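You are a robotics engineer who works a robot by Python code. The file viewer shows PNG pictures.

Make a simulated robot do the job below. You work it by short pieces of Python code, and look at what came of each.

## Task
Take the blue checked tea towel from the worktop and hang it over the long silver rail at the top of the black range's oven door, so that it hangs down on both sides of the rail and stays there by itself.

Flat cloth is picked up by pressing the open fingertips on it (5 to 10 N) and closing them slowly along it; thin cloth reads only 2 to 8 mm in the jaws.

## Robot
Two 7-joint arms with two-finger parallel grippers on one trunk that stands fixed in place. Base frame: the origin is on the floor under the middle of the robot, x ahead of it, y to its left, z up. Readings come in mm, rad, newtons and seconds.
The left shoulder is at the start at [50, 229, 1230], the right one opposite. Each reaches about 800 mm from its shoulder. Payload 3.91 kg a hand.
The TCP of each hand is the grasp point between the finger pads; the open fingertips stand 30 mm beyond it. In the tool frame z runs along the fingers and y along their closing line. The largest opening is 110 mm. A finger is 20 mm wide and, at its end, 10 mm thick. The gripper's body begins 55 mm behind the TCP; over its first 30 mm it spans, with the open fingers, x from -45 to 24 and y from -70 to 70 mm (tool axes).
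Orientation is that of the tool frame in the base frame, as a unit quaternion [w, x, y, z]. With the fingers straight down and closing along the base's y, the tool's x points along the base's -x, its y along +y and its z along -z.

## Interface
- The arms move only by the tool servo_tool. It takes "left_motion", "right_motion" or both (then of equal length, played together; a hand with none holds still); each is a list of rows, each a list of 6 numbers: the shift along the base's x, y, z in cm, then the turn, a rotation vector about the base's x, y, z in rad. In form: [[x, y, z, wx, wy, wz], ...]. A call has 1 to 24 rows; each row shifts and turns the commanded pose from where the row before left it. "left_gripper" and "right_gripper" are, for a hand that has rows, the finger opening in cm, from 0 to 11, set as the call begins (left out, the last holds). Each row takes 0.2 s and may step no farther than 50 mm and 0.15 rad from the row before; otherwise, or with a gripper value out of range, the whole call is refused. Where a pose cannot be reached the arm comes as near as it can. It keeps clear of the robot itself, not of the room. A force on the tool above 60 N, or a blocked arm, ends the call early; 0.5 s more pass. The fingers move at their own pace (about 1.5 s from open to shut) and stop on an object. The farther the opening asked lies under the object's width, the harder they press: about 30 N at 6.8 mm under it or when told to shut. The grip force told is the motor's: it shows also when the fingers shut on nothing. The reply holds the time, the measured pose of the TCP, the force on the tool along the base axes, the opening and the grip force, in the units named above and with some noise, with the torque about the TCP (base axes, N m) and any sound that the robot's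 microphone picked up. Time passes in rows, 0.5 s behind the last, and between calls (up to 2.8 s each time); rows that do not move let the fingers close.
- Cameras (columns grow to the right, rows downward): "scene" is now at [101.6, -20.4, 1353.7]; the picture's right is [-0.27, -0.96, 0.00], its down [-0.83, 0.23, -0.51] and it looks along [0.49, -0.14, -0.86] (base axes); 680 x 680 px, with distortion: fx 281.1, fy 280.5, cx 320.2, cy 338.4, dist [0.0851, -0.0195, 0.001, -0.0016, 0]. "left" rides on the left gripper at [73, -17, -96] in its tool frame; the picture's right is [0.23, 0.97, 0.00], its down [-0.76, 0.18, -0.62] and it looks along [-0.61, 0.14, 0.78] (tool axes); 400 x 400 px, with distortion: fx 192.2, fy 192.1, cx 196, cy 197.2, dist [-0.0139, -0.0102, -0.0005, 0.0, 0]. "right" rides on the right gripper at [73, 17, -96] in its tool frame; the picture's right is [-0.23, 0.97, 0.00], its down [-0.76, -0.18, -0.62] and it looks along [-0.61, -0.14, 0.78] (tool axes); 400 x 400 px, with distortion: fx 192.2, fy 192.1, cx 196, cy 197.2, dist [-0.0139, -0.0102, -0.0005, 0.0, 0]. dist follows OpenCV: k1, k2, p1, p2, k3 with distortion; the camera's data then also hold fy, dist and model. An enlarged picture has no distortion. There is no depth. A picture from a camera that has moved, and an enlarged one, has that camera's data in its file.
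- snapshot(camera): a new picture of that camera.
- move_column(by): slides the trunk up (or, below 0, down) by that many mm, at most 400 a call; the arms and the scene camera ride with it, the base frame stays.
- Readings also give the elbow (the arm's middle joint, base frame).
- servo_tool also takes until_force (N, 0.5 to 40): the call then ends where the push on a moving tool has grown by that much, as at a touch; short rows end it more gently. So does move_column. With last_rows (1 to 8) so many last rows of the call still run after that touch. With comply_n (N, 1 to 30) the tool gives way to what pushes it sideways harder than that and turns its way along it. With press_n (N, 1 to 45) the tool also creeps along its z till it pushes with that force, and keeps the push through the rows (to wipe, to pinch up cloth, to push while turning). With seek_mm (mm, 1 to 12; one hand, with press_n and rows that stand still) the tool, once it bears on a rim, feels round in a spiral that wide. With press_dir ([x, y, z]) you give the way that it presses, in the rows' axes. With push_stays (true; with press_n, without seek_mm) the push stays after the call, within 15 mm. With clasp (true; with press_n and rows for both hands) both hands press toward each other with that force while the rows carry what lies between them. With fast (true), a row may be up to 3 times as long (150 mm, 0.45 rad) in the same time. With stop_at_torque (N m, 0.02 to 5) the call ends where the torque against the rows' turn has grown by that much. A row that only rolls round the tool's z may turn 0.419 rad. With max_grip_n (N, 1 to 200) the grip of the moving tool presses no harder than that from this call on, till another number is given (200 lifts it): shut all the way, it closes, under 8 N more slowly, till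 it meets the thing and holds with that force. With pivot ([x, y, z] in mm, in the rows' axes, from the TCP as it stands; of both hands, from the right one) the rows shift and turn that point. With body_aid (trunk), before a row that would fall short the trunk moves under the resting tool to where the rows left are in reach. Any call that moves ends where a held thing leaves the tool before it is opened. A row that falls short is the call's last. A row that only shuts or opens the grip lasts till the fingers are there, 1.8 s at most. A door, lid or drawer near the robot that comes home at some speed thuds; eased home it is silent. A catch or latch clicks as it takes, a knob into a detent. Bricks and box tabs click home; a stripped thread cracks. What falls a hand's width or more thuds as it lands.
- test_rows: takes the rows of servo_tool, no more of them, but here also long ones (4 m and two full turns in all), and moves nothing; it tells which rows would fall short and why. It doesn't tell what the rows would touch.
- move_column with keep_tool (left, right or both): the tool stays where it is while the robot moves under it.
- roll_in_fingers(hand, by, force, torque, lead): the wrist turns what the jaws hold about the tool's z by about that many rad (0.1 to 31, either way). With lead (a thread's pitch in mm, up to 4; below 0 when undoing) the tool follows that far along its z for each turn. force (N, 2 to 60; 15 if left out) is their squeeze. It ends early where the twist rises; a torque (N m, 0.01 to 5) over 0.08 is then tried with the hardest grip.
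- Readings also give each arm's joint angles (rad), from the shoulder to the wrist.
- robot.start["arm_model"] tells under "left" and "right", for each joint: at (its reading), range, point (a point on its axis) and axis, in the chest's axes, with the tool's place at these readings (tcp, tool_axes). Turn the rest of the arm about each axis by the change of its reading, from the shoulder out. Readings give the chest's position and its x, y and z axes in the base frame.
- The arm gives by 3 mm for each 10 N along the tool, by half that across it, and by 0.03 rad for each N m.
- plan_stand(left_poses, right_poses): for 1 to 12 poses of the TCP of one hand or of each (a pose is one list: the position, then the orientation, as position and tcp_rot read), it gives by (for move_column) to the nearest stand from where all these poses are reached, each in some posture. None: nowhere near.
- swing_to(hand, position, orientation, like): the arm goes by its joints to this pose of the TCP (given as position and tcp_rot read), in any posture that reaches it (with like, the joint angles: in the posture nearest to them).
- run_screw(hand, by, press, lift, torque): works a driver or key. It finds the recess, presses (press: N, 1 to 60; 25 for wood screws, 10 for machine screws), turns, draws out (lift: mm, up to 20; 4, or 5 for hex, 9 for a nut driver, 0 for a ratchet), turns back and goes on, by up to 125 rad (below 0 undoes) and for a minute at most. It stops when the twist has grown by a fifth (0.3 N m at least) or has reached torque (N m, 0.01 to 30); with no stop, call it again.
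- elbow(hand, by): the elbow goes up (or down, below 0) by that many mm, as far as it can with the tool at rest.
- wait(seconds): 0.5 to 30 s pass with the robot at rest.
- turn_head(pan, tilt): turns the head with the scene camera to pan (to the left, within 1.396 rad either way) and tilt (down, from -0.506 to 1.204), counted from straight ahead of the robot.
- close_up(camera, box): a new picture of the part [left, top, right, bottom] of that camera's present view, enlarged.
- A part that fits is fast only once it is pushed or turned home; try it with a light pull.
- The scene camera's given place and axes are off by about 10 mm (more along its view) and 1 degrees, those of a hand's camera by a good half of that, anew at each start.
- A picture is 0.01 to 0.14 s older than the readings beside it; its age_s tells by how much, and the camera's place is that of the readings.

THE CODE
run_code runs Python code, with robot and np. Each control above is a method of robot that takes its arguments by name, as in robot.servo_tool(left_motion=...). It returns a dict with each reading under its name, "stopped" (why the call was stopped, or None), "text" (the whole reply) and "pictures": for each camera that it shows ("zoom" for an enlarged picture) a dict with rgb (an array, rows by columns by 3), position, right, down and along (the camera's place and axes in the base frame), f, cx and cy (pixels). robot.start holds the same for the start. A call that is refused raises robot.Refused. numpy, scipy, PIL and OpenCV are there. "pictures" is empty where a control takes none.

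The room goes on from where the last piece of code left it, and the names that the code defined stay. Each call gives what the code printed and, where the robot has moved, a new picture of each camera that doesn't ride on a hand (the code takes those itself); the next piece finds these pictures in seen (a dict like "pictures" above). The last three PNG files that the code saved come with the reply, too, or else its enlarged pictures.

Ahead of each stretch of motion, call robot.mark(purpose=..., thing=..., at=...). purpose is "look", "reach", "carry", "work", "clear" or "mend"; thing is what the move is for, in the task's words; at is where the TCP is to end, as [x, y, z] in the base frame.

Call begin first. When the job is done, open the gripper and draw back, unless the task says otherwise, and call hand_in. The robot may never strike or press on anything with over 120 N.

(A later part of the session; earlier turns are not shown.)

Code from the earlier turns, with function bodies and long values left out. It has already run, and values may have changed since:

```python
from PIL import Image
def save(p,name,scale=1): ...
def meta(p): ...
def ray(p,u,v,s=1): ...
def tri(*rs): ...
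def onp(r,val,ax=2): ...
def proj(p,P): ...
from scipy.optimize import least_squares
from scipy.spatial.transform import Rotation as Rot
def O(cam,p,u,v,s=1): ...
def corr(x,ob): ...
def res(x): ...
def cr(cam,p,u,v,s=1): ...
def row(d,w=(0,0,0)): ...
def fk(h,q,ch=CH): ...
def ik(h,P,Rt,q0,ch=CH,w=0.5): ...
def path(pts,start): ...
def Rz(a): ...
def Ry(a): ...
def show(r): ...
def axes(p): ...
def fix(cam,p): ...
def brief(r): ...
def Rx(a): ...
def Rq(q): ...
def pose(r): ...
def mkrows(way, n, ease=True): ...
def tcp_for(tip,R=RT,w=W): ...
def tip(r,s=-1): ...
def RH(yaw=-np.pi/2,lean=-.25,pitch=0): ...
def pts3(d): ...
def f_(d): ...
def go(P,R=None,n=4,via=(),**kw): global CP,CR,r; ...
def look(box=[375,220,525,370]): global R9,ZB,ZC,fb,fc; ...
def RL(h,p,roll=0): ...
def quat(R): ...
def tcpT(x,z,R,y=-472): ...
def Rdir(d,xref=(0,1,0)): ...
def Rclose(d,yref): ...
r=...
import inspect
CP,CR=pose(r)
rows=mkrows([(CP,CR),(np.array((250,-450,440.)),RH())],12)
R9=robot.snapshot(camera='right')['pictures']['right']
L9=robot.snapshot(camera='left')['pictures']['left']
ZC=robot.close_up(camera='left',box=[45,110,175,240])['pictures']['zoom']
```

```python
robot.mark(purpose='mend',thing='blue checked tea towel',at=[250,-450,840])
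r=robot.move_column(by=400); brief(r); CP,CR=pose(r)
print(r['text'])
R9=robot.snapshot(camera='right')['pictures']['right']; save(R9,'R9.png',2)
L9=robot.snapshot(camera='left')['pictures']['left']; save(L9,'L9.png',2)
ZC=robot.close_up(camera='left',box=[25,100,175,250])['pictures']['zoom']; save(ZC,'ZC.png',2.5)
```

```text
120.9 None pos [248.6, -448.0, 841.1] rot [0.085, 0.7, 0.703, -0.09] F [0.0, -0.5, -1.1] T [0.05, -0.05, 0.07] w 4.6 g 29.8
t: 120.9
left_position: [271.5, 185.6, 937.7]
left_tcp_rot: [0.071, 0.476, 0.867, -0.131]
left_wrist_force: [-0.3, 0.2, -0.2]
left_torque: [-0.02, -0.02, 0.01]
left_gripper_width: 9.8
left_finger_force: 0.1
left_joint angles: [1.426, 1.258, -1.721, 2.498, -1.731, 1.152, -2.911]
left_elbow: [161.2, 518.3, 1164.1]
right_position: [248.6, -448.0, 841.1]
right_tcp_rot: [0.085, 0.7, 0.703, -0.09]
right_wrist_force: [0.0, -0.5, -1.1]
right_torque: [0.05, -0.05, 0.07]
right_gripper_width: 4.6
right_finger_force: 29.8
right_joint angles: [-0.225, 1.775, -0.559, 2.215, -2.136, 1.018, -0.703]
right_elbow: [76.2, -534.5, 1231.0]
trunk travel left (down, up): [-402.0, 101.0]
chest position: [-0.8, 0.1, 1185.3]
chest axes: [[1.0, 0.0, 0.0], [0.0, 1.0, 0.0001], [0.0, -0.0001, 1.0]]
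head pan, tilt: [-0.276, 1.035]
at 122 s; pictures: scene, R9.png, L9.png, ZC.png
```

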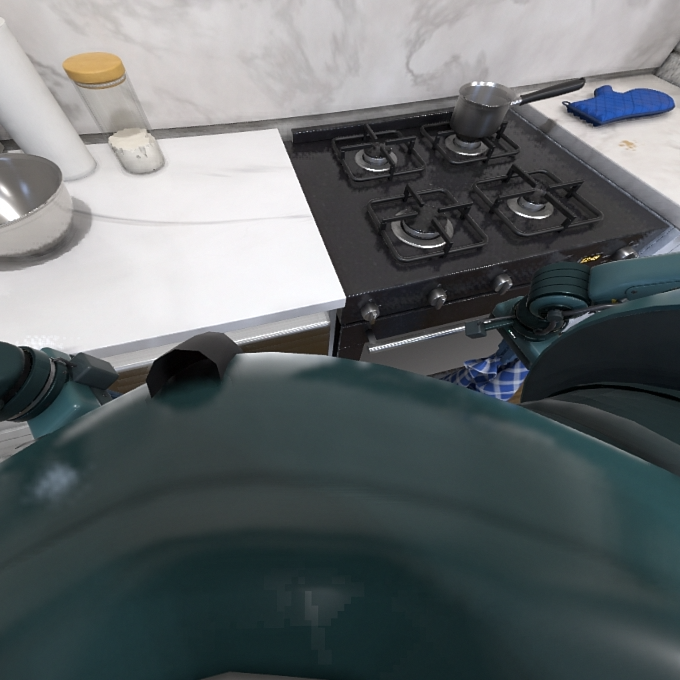

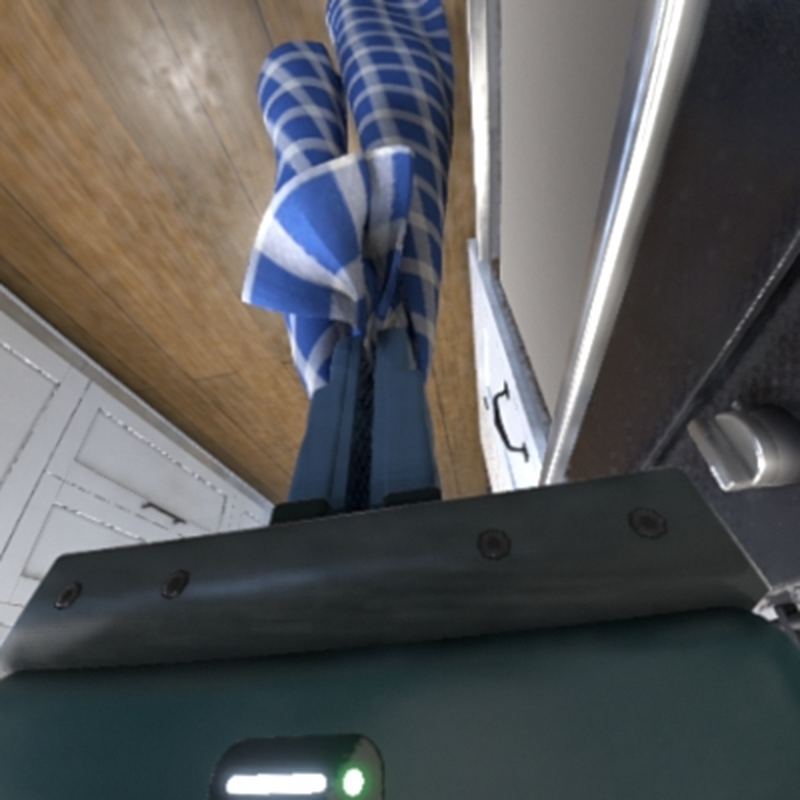

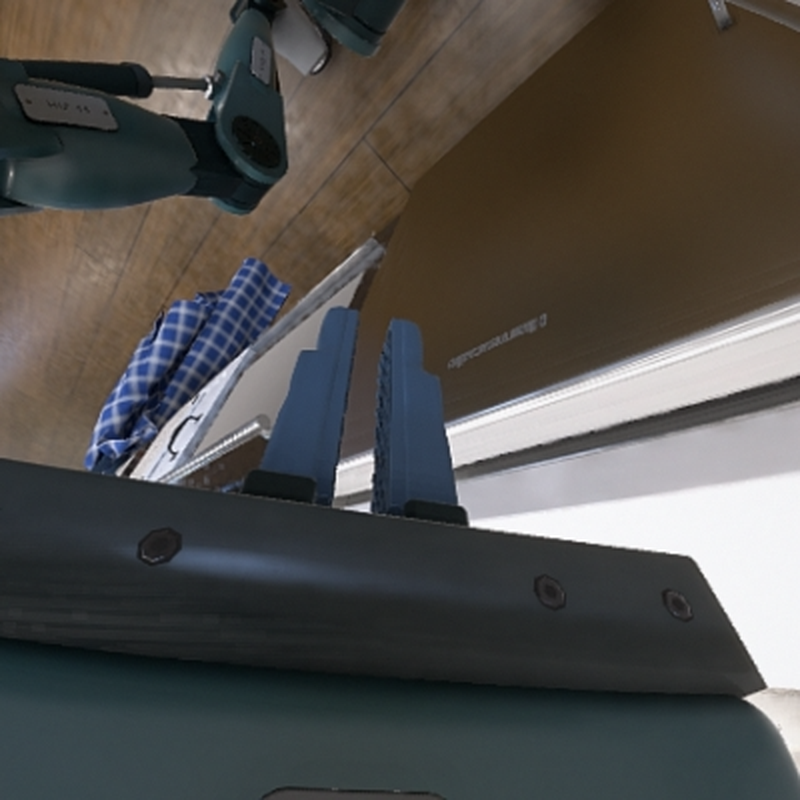

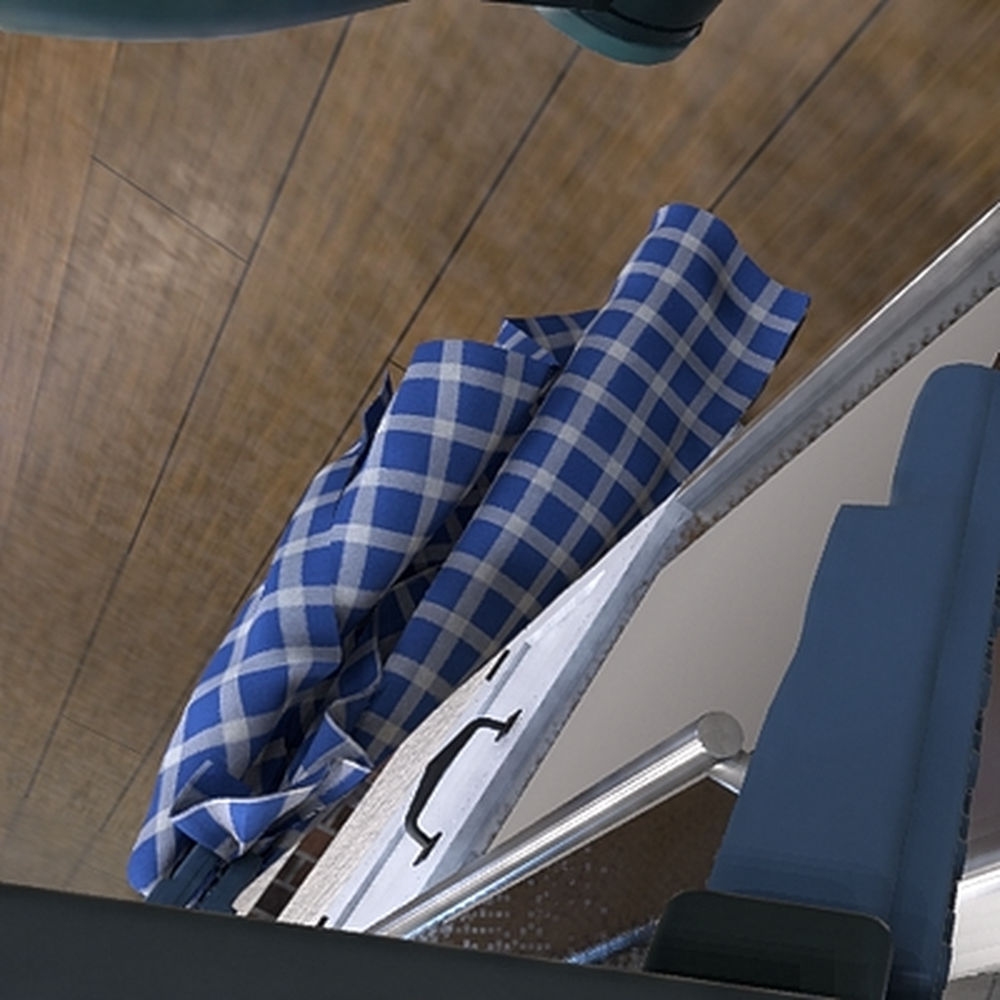

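```python
fc=fix('L',ZC)
print(fc['position'])
for nm,(u,v) in dict(tipA=(680,205),tipB=(808,295),c2=(505,320),fold=(440,342),c3=(388,373),top=(140,880),finger=(230,860),ruffle=(365,770)).items():
    ry=ray(fc,u,v,2.5)
    print(nm,[onp(ry,y,1) for y in (-350,-450,-550)])
Z1=robot.close_up(camera='left',box=[35,165,115,245])['pictures']['zoom']; save(Z1,'Z1.png',2.5)
Z2=robot.close_up(camera='scene',box=[425,310,545,430])['pictures']['zoom']; save(Z2,'Z2.png',1.5)
Z3=robot.close_up(camera='right',box=[80,0,280,200])['pictures']['zoom']; save(Z3,'Z3.png',2.5)
```

```text
[ 228.77214599  262.0414841  1004.87907525]
tipA [array([ 222.1, -350. ,  379.3]), array([ 221., -450.,  277.]), array([ 219.9, -550. ,  174.8])]
tipB [array([ 314.7, -350. ,  366.6]), array([ 328.8, -450. ,  262.3]), array([ 342.8, -550. ,  158. ])]
c2 [array([ 192.1, -350. ,  534.1]), array([ 186.1, -450. ,  457.1]), array([ 180.1, -550. ,  380.2])]
fold [array([ 176.7, -350. ,  570.6]), array([ 168.2, -450. ,  499.6]), array([ 159.7, -550. ,  428.7])]
c3 [array([ 169.3, -350. ,  604.1]), array([ 159.6, -450. ,  538.6]), array([ 149.9, -550. ,  473.2])]
top [array([ 225.9, -350. ,  861.8]), array([ 225.4, -450. ,  838.4]), array([ 224.9, -550. ,  815. ])]
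finger [array([ 246.7, -350. ,  841. ]), array([ 249.7, -450. ,  814.2]), array([ 252.6, -550. ,  787.5])]
ruffle [array([ 267.6, -350. ,  782.9]), array([ 274. , -450. ,  746.7]), array([ 280.3, -550. ,  710.4])]
at 122 s; pictures: Z1.png, Z2.png, Z3.png
```

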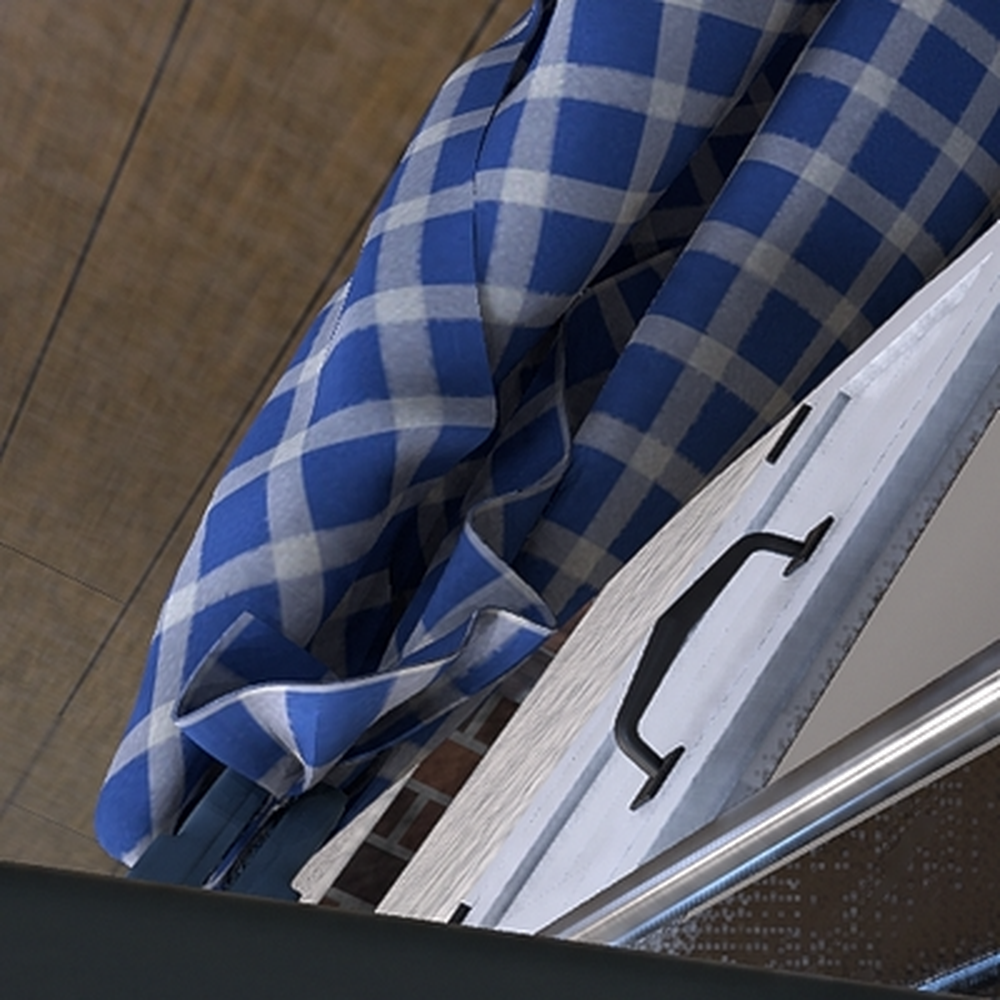

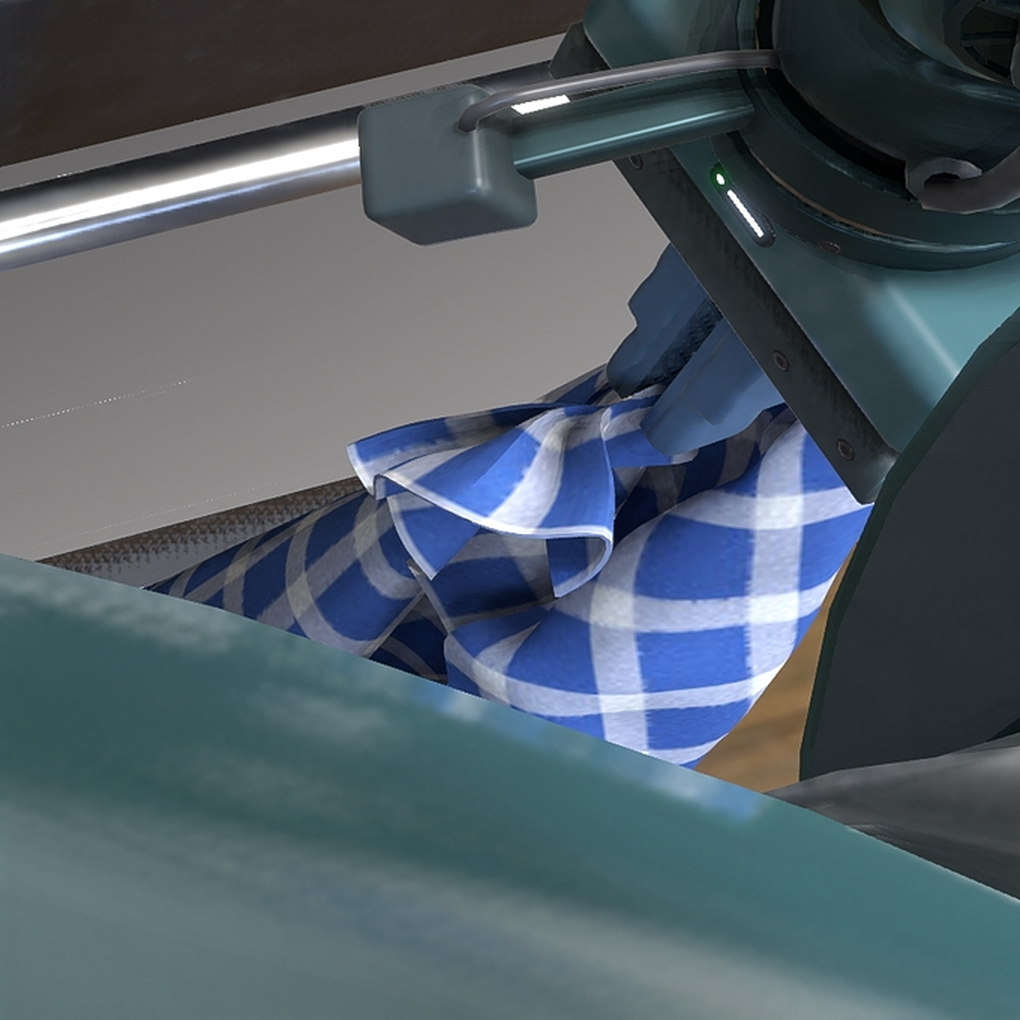

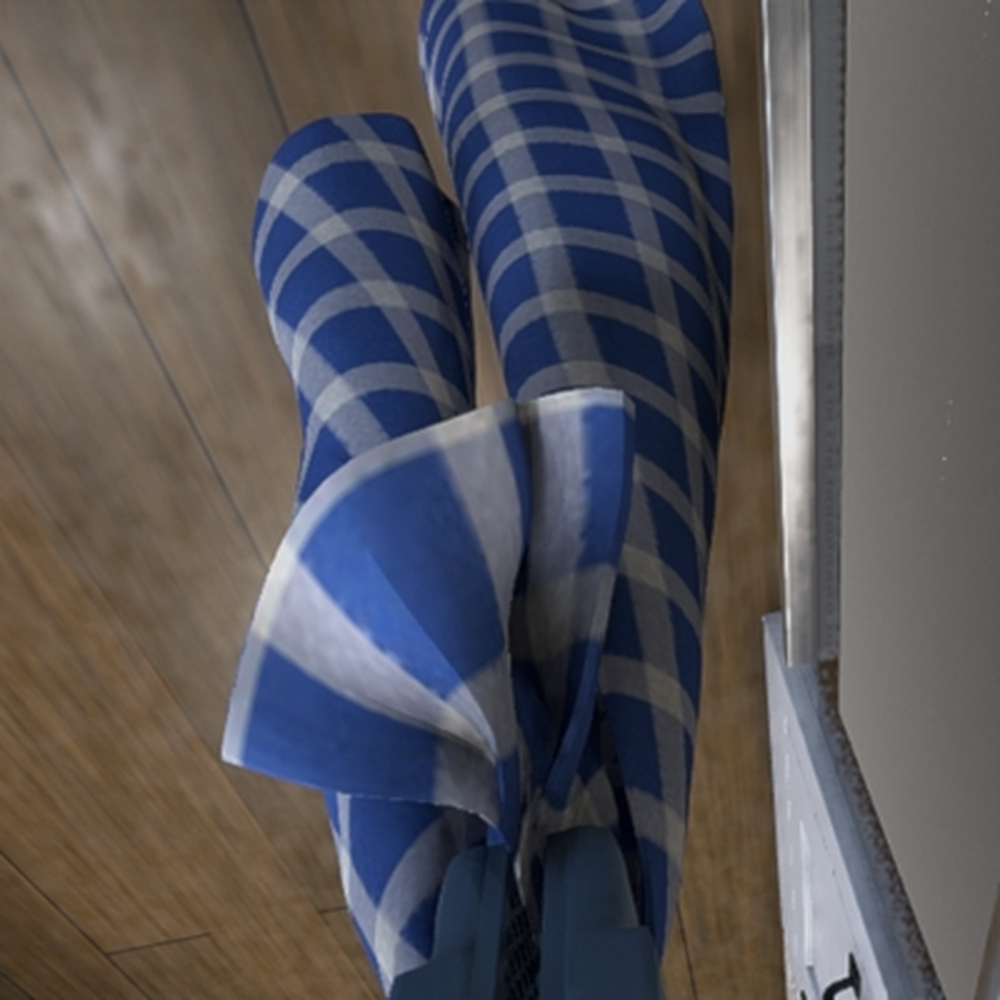

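```python
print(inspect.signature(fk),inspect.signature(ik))
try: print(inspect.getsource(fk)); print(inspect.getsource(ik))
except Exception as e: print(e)
am=robot.start['arm_model']['right']
print(am)
for P,R in [((290,-455,1180),RH(pitch=-.5)),((290,-455,1180),RH(pitch=-.9)),((290,-455,1180),RH(pitch=0)),((290,-455,1180),RH(lean=-.8,pitch=-.5))]:
    rows=mkrows([(CP,CR),(np.array(P,float),R)],14)
    print(P,robot.test_rows(right_motion=rows)['text'])
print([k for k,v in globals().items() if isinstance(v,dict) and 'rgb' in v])
```

```text
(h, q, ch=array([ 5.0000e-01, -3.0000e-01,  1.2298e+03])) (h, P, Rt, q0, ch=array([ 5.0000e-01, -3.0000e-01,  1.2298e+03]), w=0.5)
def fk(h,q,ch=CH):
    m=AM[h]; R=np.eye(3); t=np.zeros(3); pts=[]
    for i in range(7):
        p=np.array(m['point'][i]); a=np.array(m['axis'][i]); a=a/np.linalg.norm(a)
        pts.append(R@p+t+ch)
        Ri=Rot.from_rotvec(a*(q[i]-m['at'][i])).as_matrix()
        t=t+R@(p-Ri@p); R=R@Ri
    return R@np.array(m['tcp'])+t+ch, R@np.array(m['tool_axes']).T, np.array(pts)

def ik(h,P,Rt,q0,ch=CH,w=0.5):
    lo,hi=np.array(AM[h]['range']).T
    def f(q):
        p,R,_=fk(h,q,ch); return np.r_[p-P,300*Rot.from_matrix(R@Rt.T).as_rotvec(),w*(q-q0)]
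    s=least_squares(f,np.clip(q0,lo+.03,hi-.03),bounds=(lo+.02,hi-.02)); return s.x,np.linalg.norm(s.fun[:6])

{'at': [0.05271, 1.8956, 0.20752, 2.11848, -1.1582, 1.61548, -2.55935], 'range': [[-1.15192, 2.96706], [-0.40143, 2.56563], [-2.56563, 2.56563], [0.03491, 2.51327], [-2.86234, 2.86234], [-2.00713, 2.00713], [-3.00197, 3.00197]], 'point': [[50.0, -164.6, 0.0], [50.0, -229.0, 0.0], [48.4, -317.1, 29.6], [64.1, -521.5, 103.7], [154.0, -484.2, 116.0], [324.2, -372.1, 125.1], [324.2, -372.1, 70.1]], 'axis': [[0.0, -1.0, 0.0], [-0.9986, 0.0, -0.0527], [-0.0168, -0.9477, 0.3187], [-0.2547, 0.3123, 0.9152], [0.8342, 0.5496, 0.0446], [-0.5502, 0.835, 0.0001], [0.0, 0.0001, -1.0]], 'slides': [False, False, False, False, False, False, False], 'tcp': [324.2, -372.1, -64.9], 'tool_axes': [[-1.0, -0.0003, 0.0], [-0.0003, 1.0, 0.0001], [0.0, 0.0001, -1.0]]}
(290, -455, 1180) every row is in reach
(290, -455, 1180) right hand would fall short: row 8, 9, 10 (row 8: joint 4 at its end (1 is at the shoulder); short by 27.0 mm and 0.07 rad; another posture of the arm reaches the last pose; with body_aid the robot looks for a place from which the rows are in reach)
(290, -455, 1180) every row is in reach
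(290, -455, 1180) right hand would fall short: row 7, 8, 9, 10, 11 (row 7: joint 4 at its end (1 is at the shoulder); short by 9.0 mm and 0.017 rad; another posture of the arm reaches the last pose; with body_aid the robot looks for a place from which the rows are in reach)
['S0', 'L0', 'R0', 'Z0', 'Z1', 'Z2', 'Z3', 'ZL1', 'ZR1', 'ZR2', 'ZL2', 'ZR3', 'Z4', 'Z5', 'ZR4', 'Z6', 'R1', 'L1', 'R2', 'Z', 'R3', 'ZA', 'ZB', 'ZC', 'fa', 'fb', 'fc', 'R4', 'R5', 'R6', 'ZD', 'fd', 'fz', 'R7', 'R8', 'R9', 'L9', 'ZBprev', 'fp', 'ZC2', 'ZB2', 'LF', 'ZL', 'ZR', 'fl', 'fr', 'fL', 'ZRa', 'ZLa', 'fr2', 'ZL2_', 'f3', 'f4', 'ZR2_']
at 122 s; pictures: scene
```

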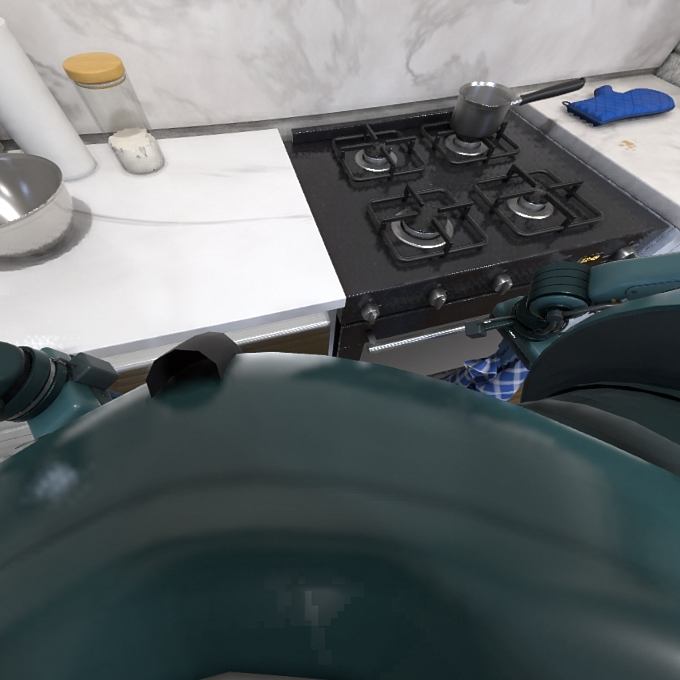

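```python
names=['Z0','ZL1','ZR1','ZR2','ZL2','ZR3','Z4','Z5','ZR4','Z6','R1','R2','Z','R3','ZA','R4','R5','R6','ZD','R7','R8','ZBprev','ZC2','ZB2','ZL','ZR','ZRa','ZLa','ZL2_','ZR2_']
from PIL import ImageDraw
def sheet(ns,fn,c=4,s=380):
    W=Image.new('RGB',(c*s,((len(ns)+c-1)//c)*s))
    for i,n in enumerate(ns):
        im=Image.fromarray(np.asarray(globals()[n]['rgb']).astype(np.uint8)); im.thumbnail((s,s)); ImageDraw.Draw(im).text((4,4),n,fill=(255,0,0)); W.paste(im,((i%c)*s,(i//c)*s))
    W.save(fn)
sheet(names[:16],'S1.png'); sheet(names[16:],'S2.png')
```

```text
at 122 s; pictures: S1.png, S2.png
```

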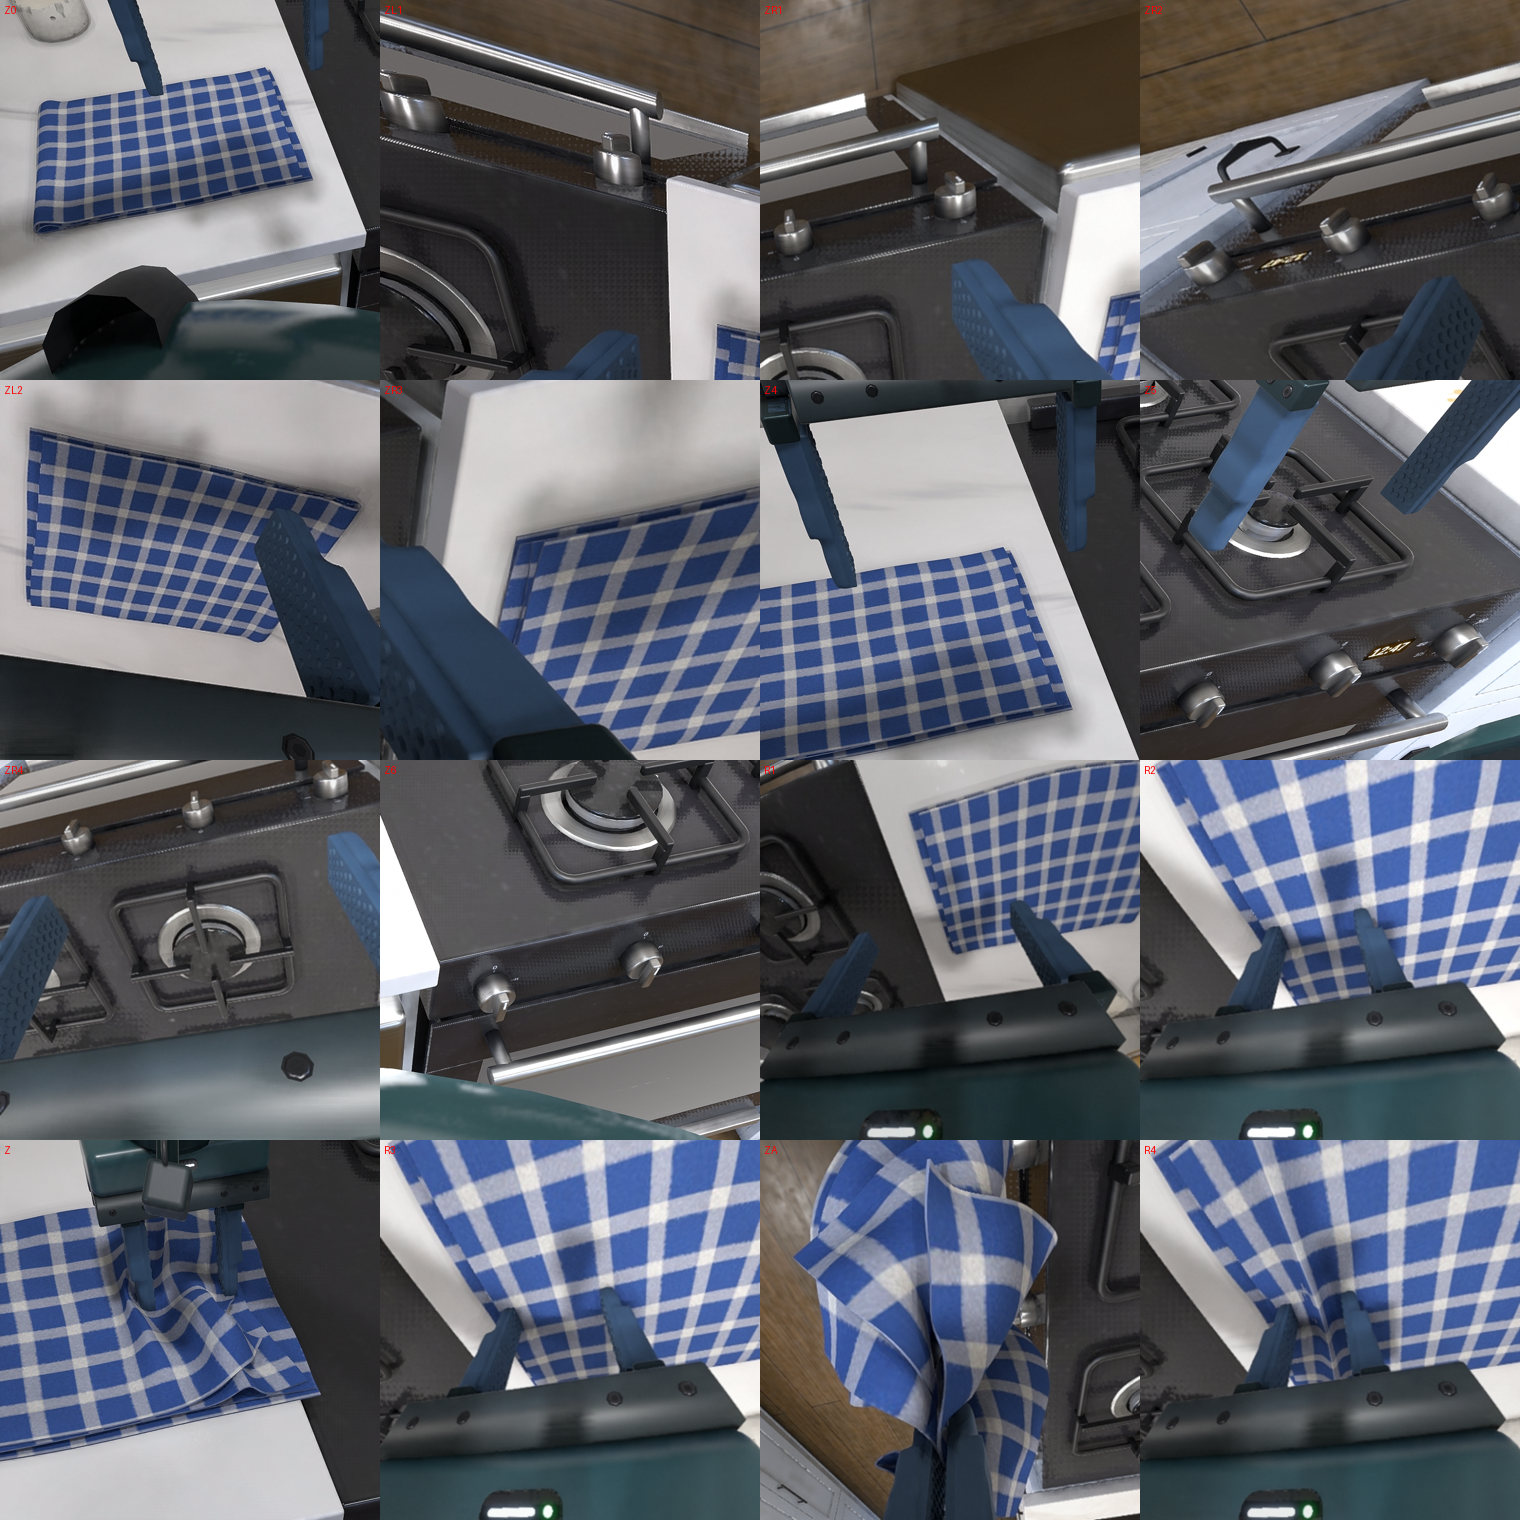

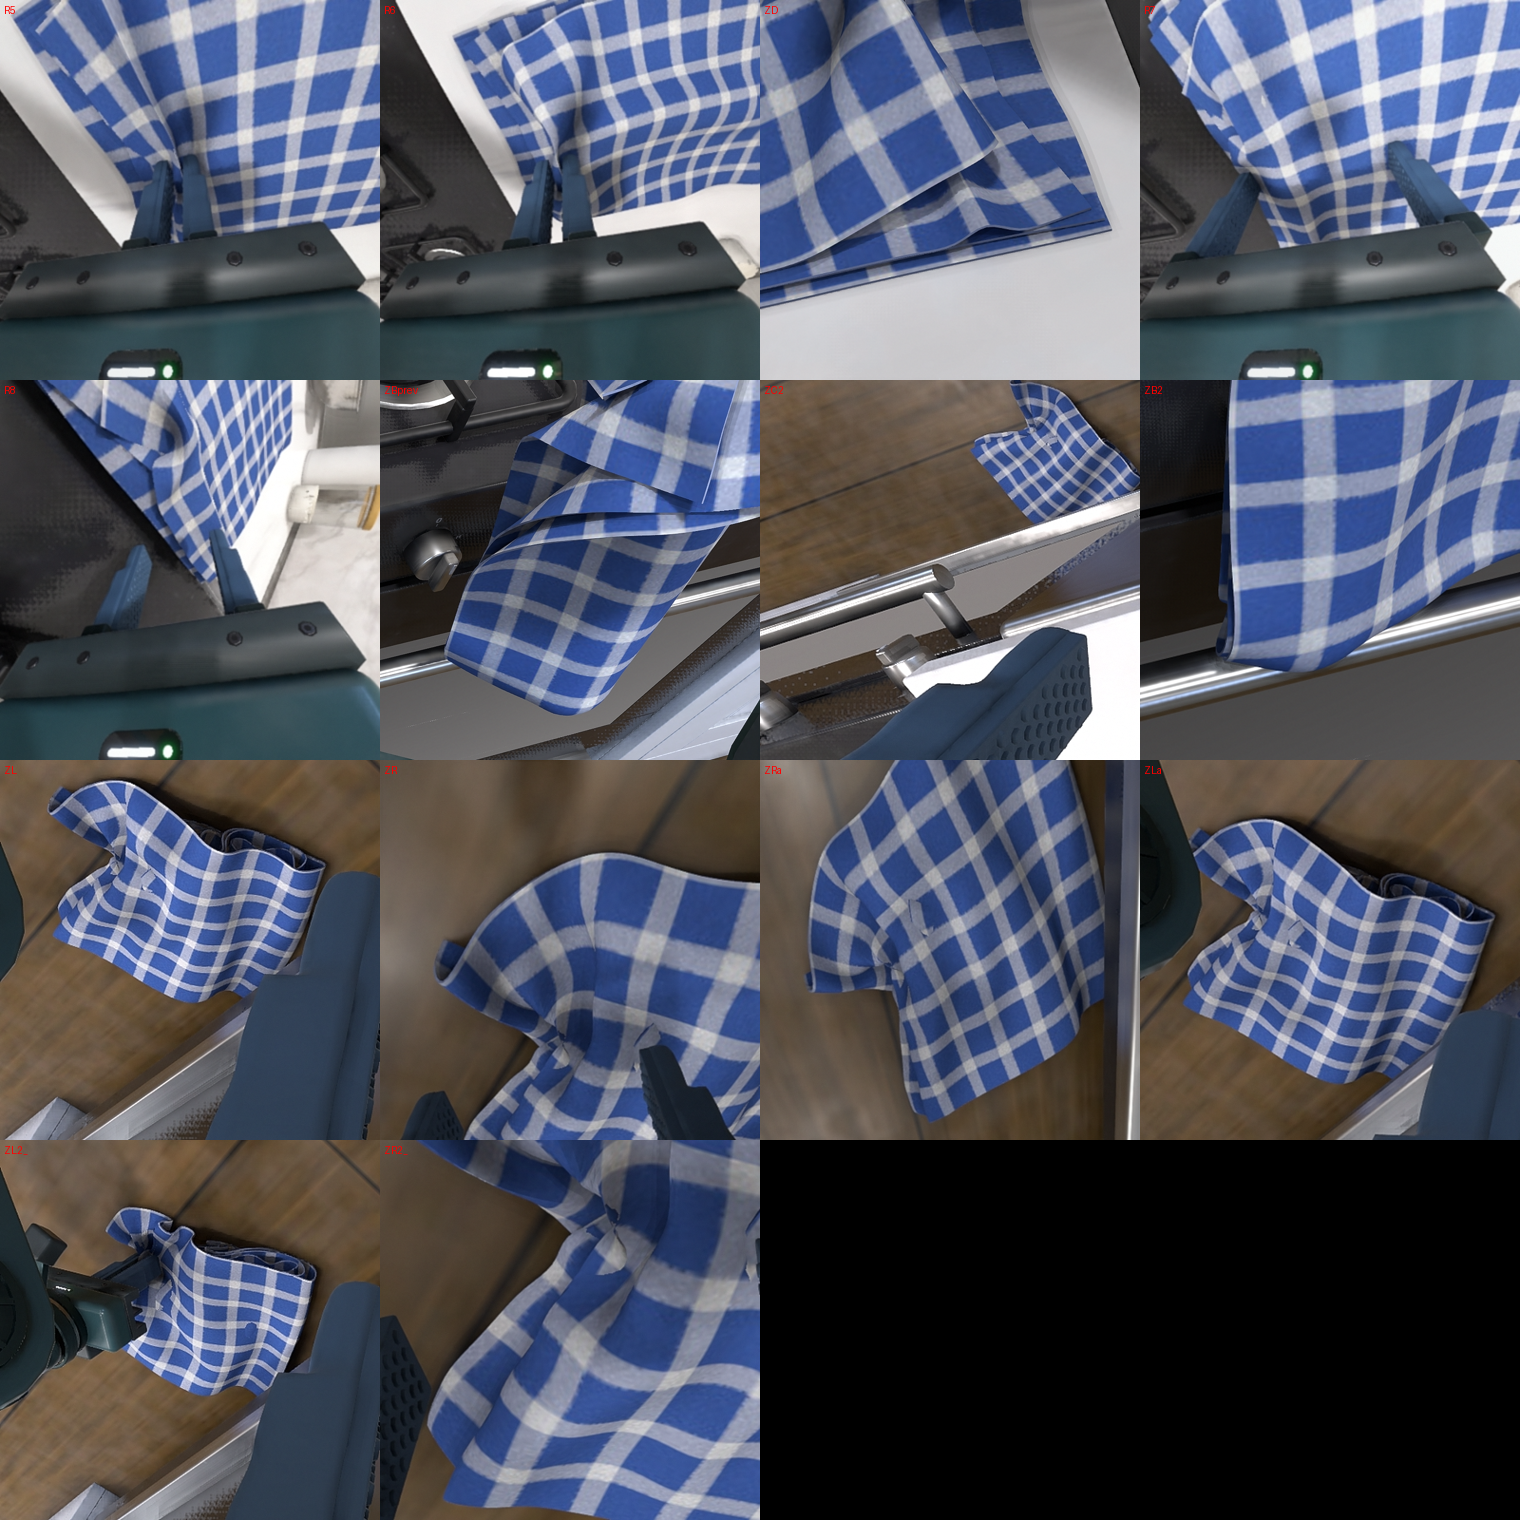

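```python
Za=robot.close_up(camera='left',box=[75,120,155,200])['pictures']['zoom']; save(Za,'Za.png',3)
fza=fix('L',Za)
print(Za['rgb'].shape)
fR=fix('R',R9)
for uv in [(380,0),(440,0),(300,45),(250,300),(410,150)]:
    ry=ray(fR,*uv,2); print(uv,np.round(ry[0]),[onp(ry,z) for z in (500,400,300,150)])
```

```text
(400, 400, 3)
(380, 0) [ 271. -353.  912.] [array([ 274.6, -394.1,  500. ]), array([ 275.5, -404.1,  400. ]), array([ 276.4, -414.1,  300. ]), array([ 277.7, -429.1,  150. ])]
(440, 0) [ 271. -353.  912.] [array([ 319.4, -404. ,  500. ]), array([ 331.2, -416.4,  400. ]), array([ 343. , -428.8,  300. ]), array([ 360.7, -447.5,  150. ])]
(300, 45) [ 271. -353.  912.] [array([ 205.5, -405.7,  500. ]), array([ 189.6, -418.5,  400. ]), array([ 173.7, -431.4,  300. ]), array([ 149.9, -450.6,  150. ])]
(250, 300) [ 271. -353.  912.] [array([  44.1, -626.5,  500. ]), array([ -11., -693.,  400.]), array([ -66.1, -759.5,  300. ]), array([-148.7, -859.2,  150. ])]
(410, 150) [ 271. -353.  912.] [array([ 277.8, -502.9,  500. ]), array([ 279.5, -539.3,  400. ]), array([ 281.2, -575.8,  300. ]), array([ 283.7, -630.4,  150. ])]
at 122 s; pictures: Za.png
```

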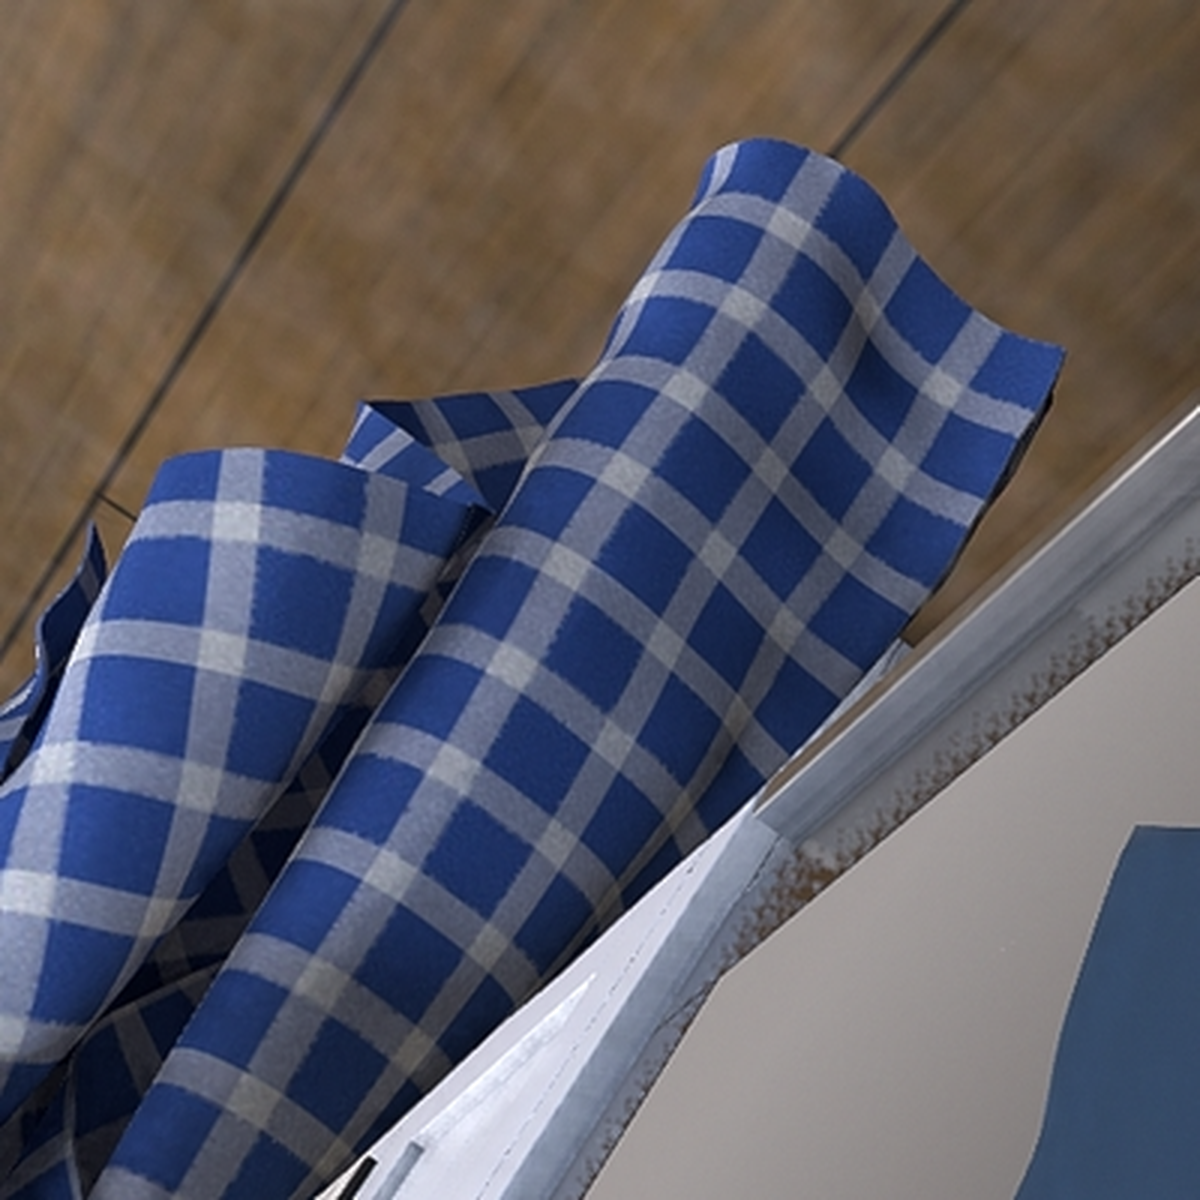

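```python
def fitline(p,uvs,s,pitch=34.5,d0=850):
    rays=[ray(p,u,v,s) for u,v in uvs]; o=rays[0][0]; D=np.array([q[1] for q in rays]); n=len(uvs)
    def f(x):
        A=x[:3]; d=np.array([x[3],x[4],1.]); d/=np.linalg.norm(d)
        Pp=A+np.arange(n)[:,None]*pitch*d; q=Pp-o; q/=np.linalg.norm(q,axis=1)[:,None]
        return ((q-D)*800).ravel()
    so=least_squares(f,np.r_[o+D[0]*d0,0,0]); x=so.x; d=np.array([x[3],x[4],1.]); d/=np.linalg.norm(d)
    return np.round(x[:3]),np.round(d,2),np.round(np.abs(so.fun).max(),1)
print(fitline(fza,[(788,228),(742,305),(686,390),(625,475),(565,568),(510,668),(452,770),(388,873),(325,985),(262,1098)],3))
print(fitline(fza,[(940,388),(895,468),(842,548),(785,630),(735,718)],3))
print(fitline(fza,[(238,520),(222,655),(198,790)],3))
print(fitline(fza,[(55,765),(20,895)],3))
```

```text
(array([ 239., -409.,  339.]), array([ 0.09, -0.17,  0.98]), np.float64(2.0))
(array([ 306., -449.,  313.]), array([ 0.05, -0.22,  0.97]), np.float64(0.8))
(array([ 184., -415.,  537.]), array([ 0.45, -0.31,  0.84]), np.float64(0.5))
(array([ 189., -420.,  620.]), array([ 0.35, -0.03,  0.94]), np.float64(0.0))
at 122 s; pictures: none, as the robot has not moved
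```

```python
T=(np.array((315,-455,1270.)),RH(pitch=-.5))
via=[((275,-452,1050),RH(pitch=-.15))]
rows=mkrows([(CP,CR),(np.array(via[0][0],float),via[0][1]),T],18)
t=robot.test_rows(right_motion=rows)['text']; print(t)
if t.startswith('every'):
    robot.mark(purpose='carry',thing='blue checked tea towel',at=[315,-455,1270])
    go(T[0],T[1],n=18,via=via)
    print(r['right_elbow'],r['right_joint angles'],r['chest position'])
    rr=robot.turn_head(pan=-0.8,tilt=0.6)
    R9=robot.snapshot(camera='right')['pictures']['right']; save(R9,'R9.png',2)
    L9=robot.snapshot(camera='left')['pictures']['left']; save(L9,'L9.png',2)
    S9=robot.snapshot(camera='scene')['pictures']['scene']; save(S9,'S9.png',1.6)
```

```text
every row is in reach
125.8 None pos [315.7, -456.5, 1271.7] rot [0.259, 0.703, 0.657, 0.086] F [-0.5, 0.5, -1.0] T [0.03, 0.08, 0.06] w 4.5 g 29.9
[-57.3, -465.6, 1354.1] [0.654, 2.292, -0.168, 2.03, -1.152, 1.377, -1.265] [1.0, -0.3, 1182.9]
at 127 s; pictures: scene, R9.png, L9.png, S9.png
```

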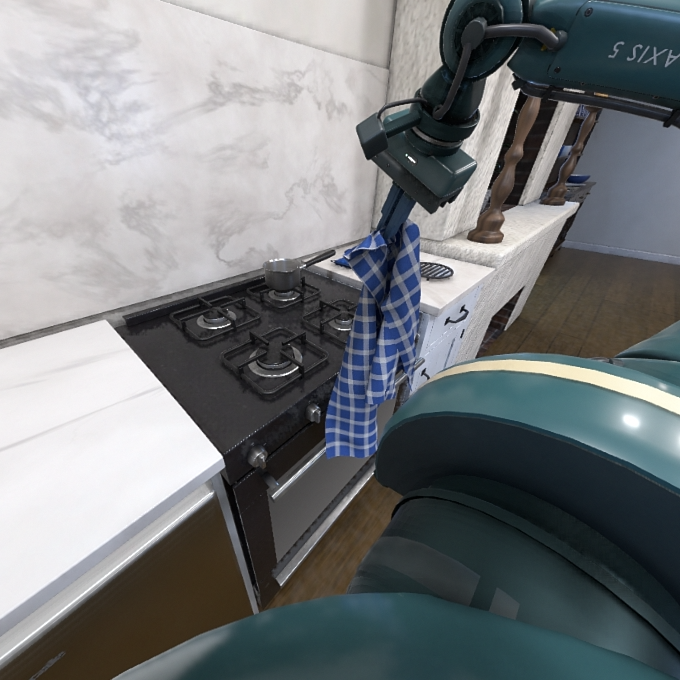

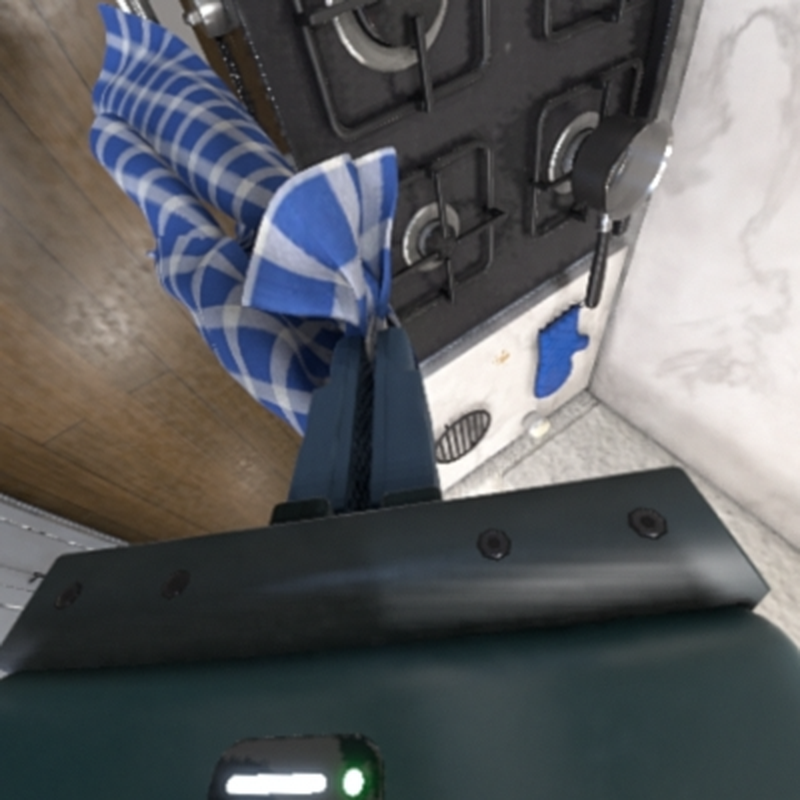

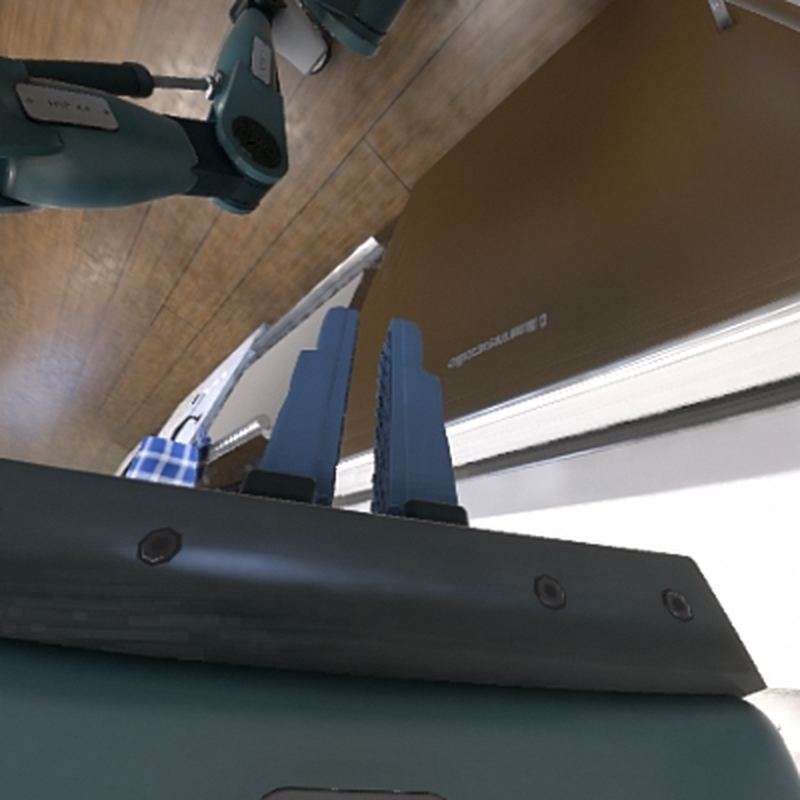

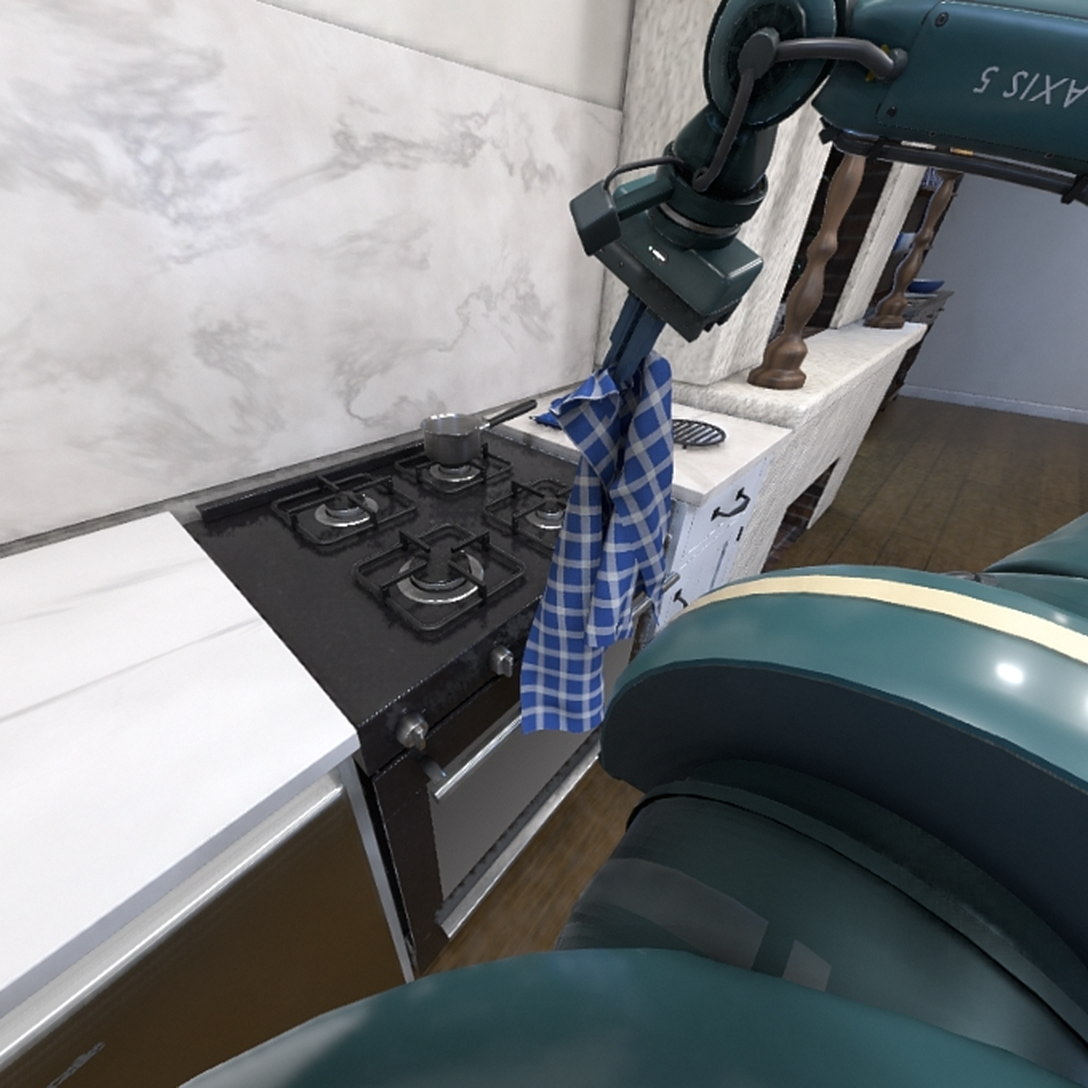

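```python
Za=robot.close_up(camera='scene',box=[320,215,445,340])['pictures']['zoom']; save(Za,'Za.png',1.6)
Zb=robot.close_up(camera='scene',box=[305,325,445,465])['pictures']['zoom']; save(Zb,'Zb.png',1.6)
Zc=robot.close_up(camera='right',box=[20,0,230,230])['pictures']['zoom']; save(Zc,'Zc.png',2.6)
```

```text
at 127 s; pictures: Za.png, Zb.png, Zc.png
```

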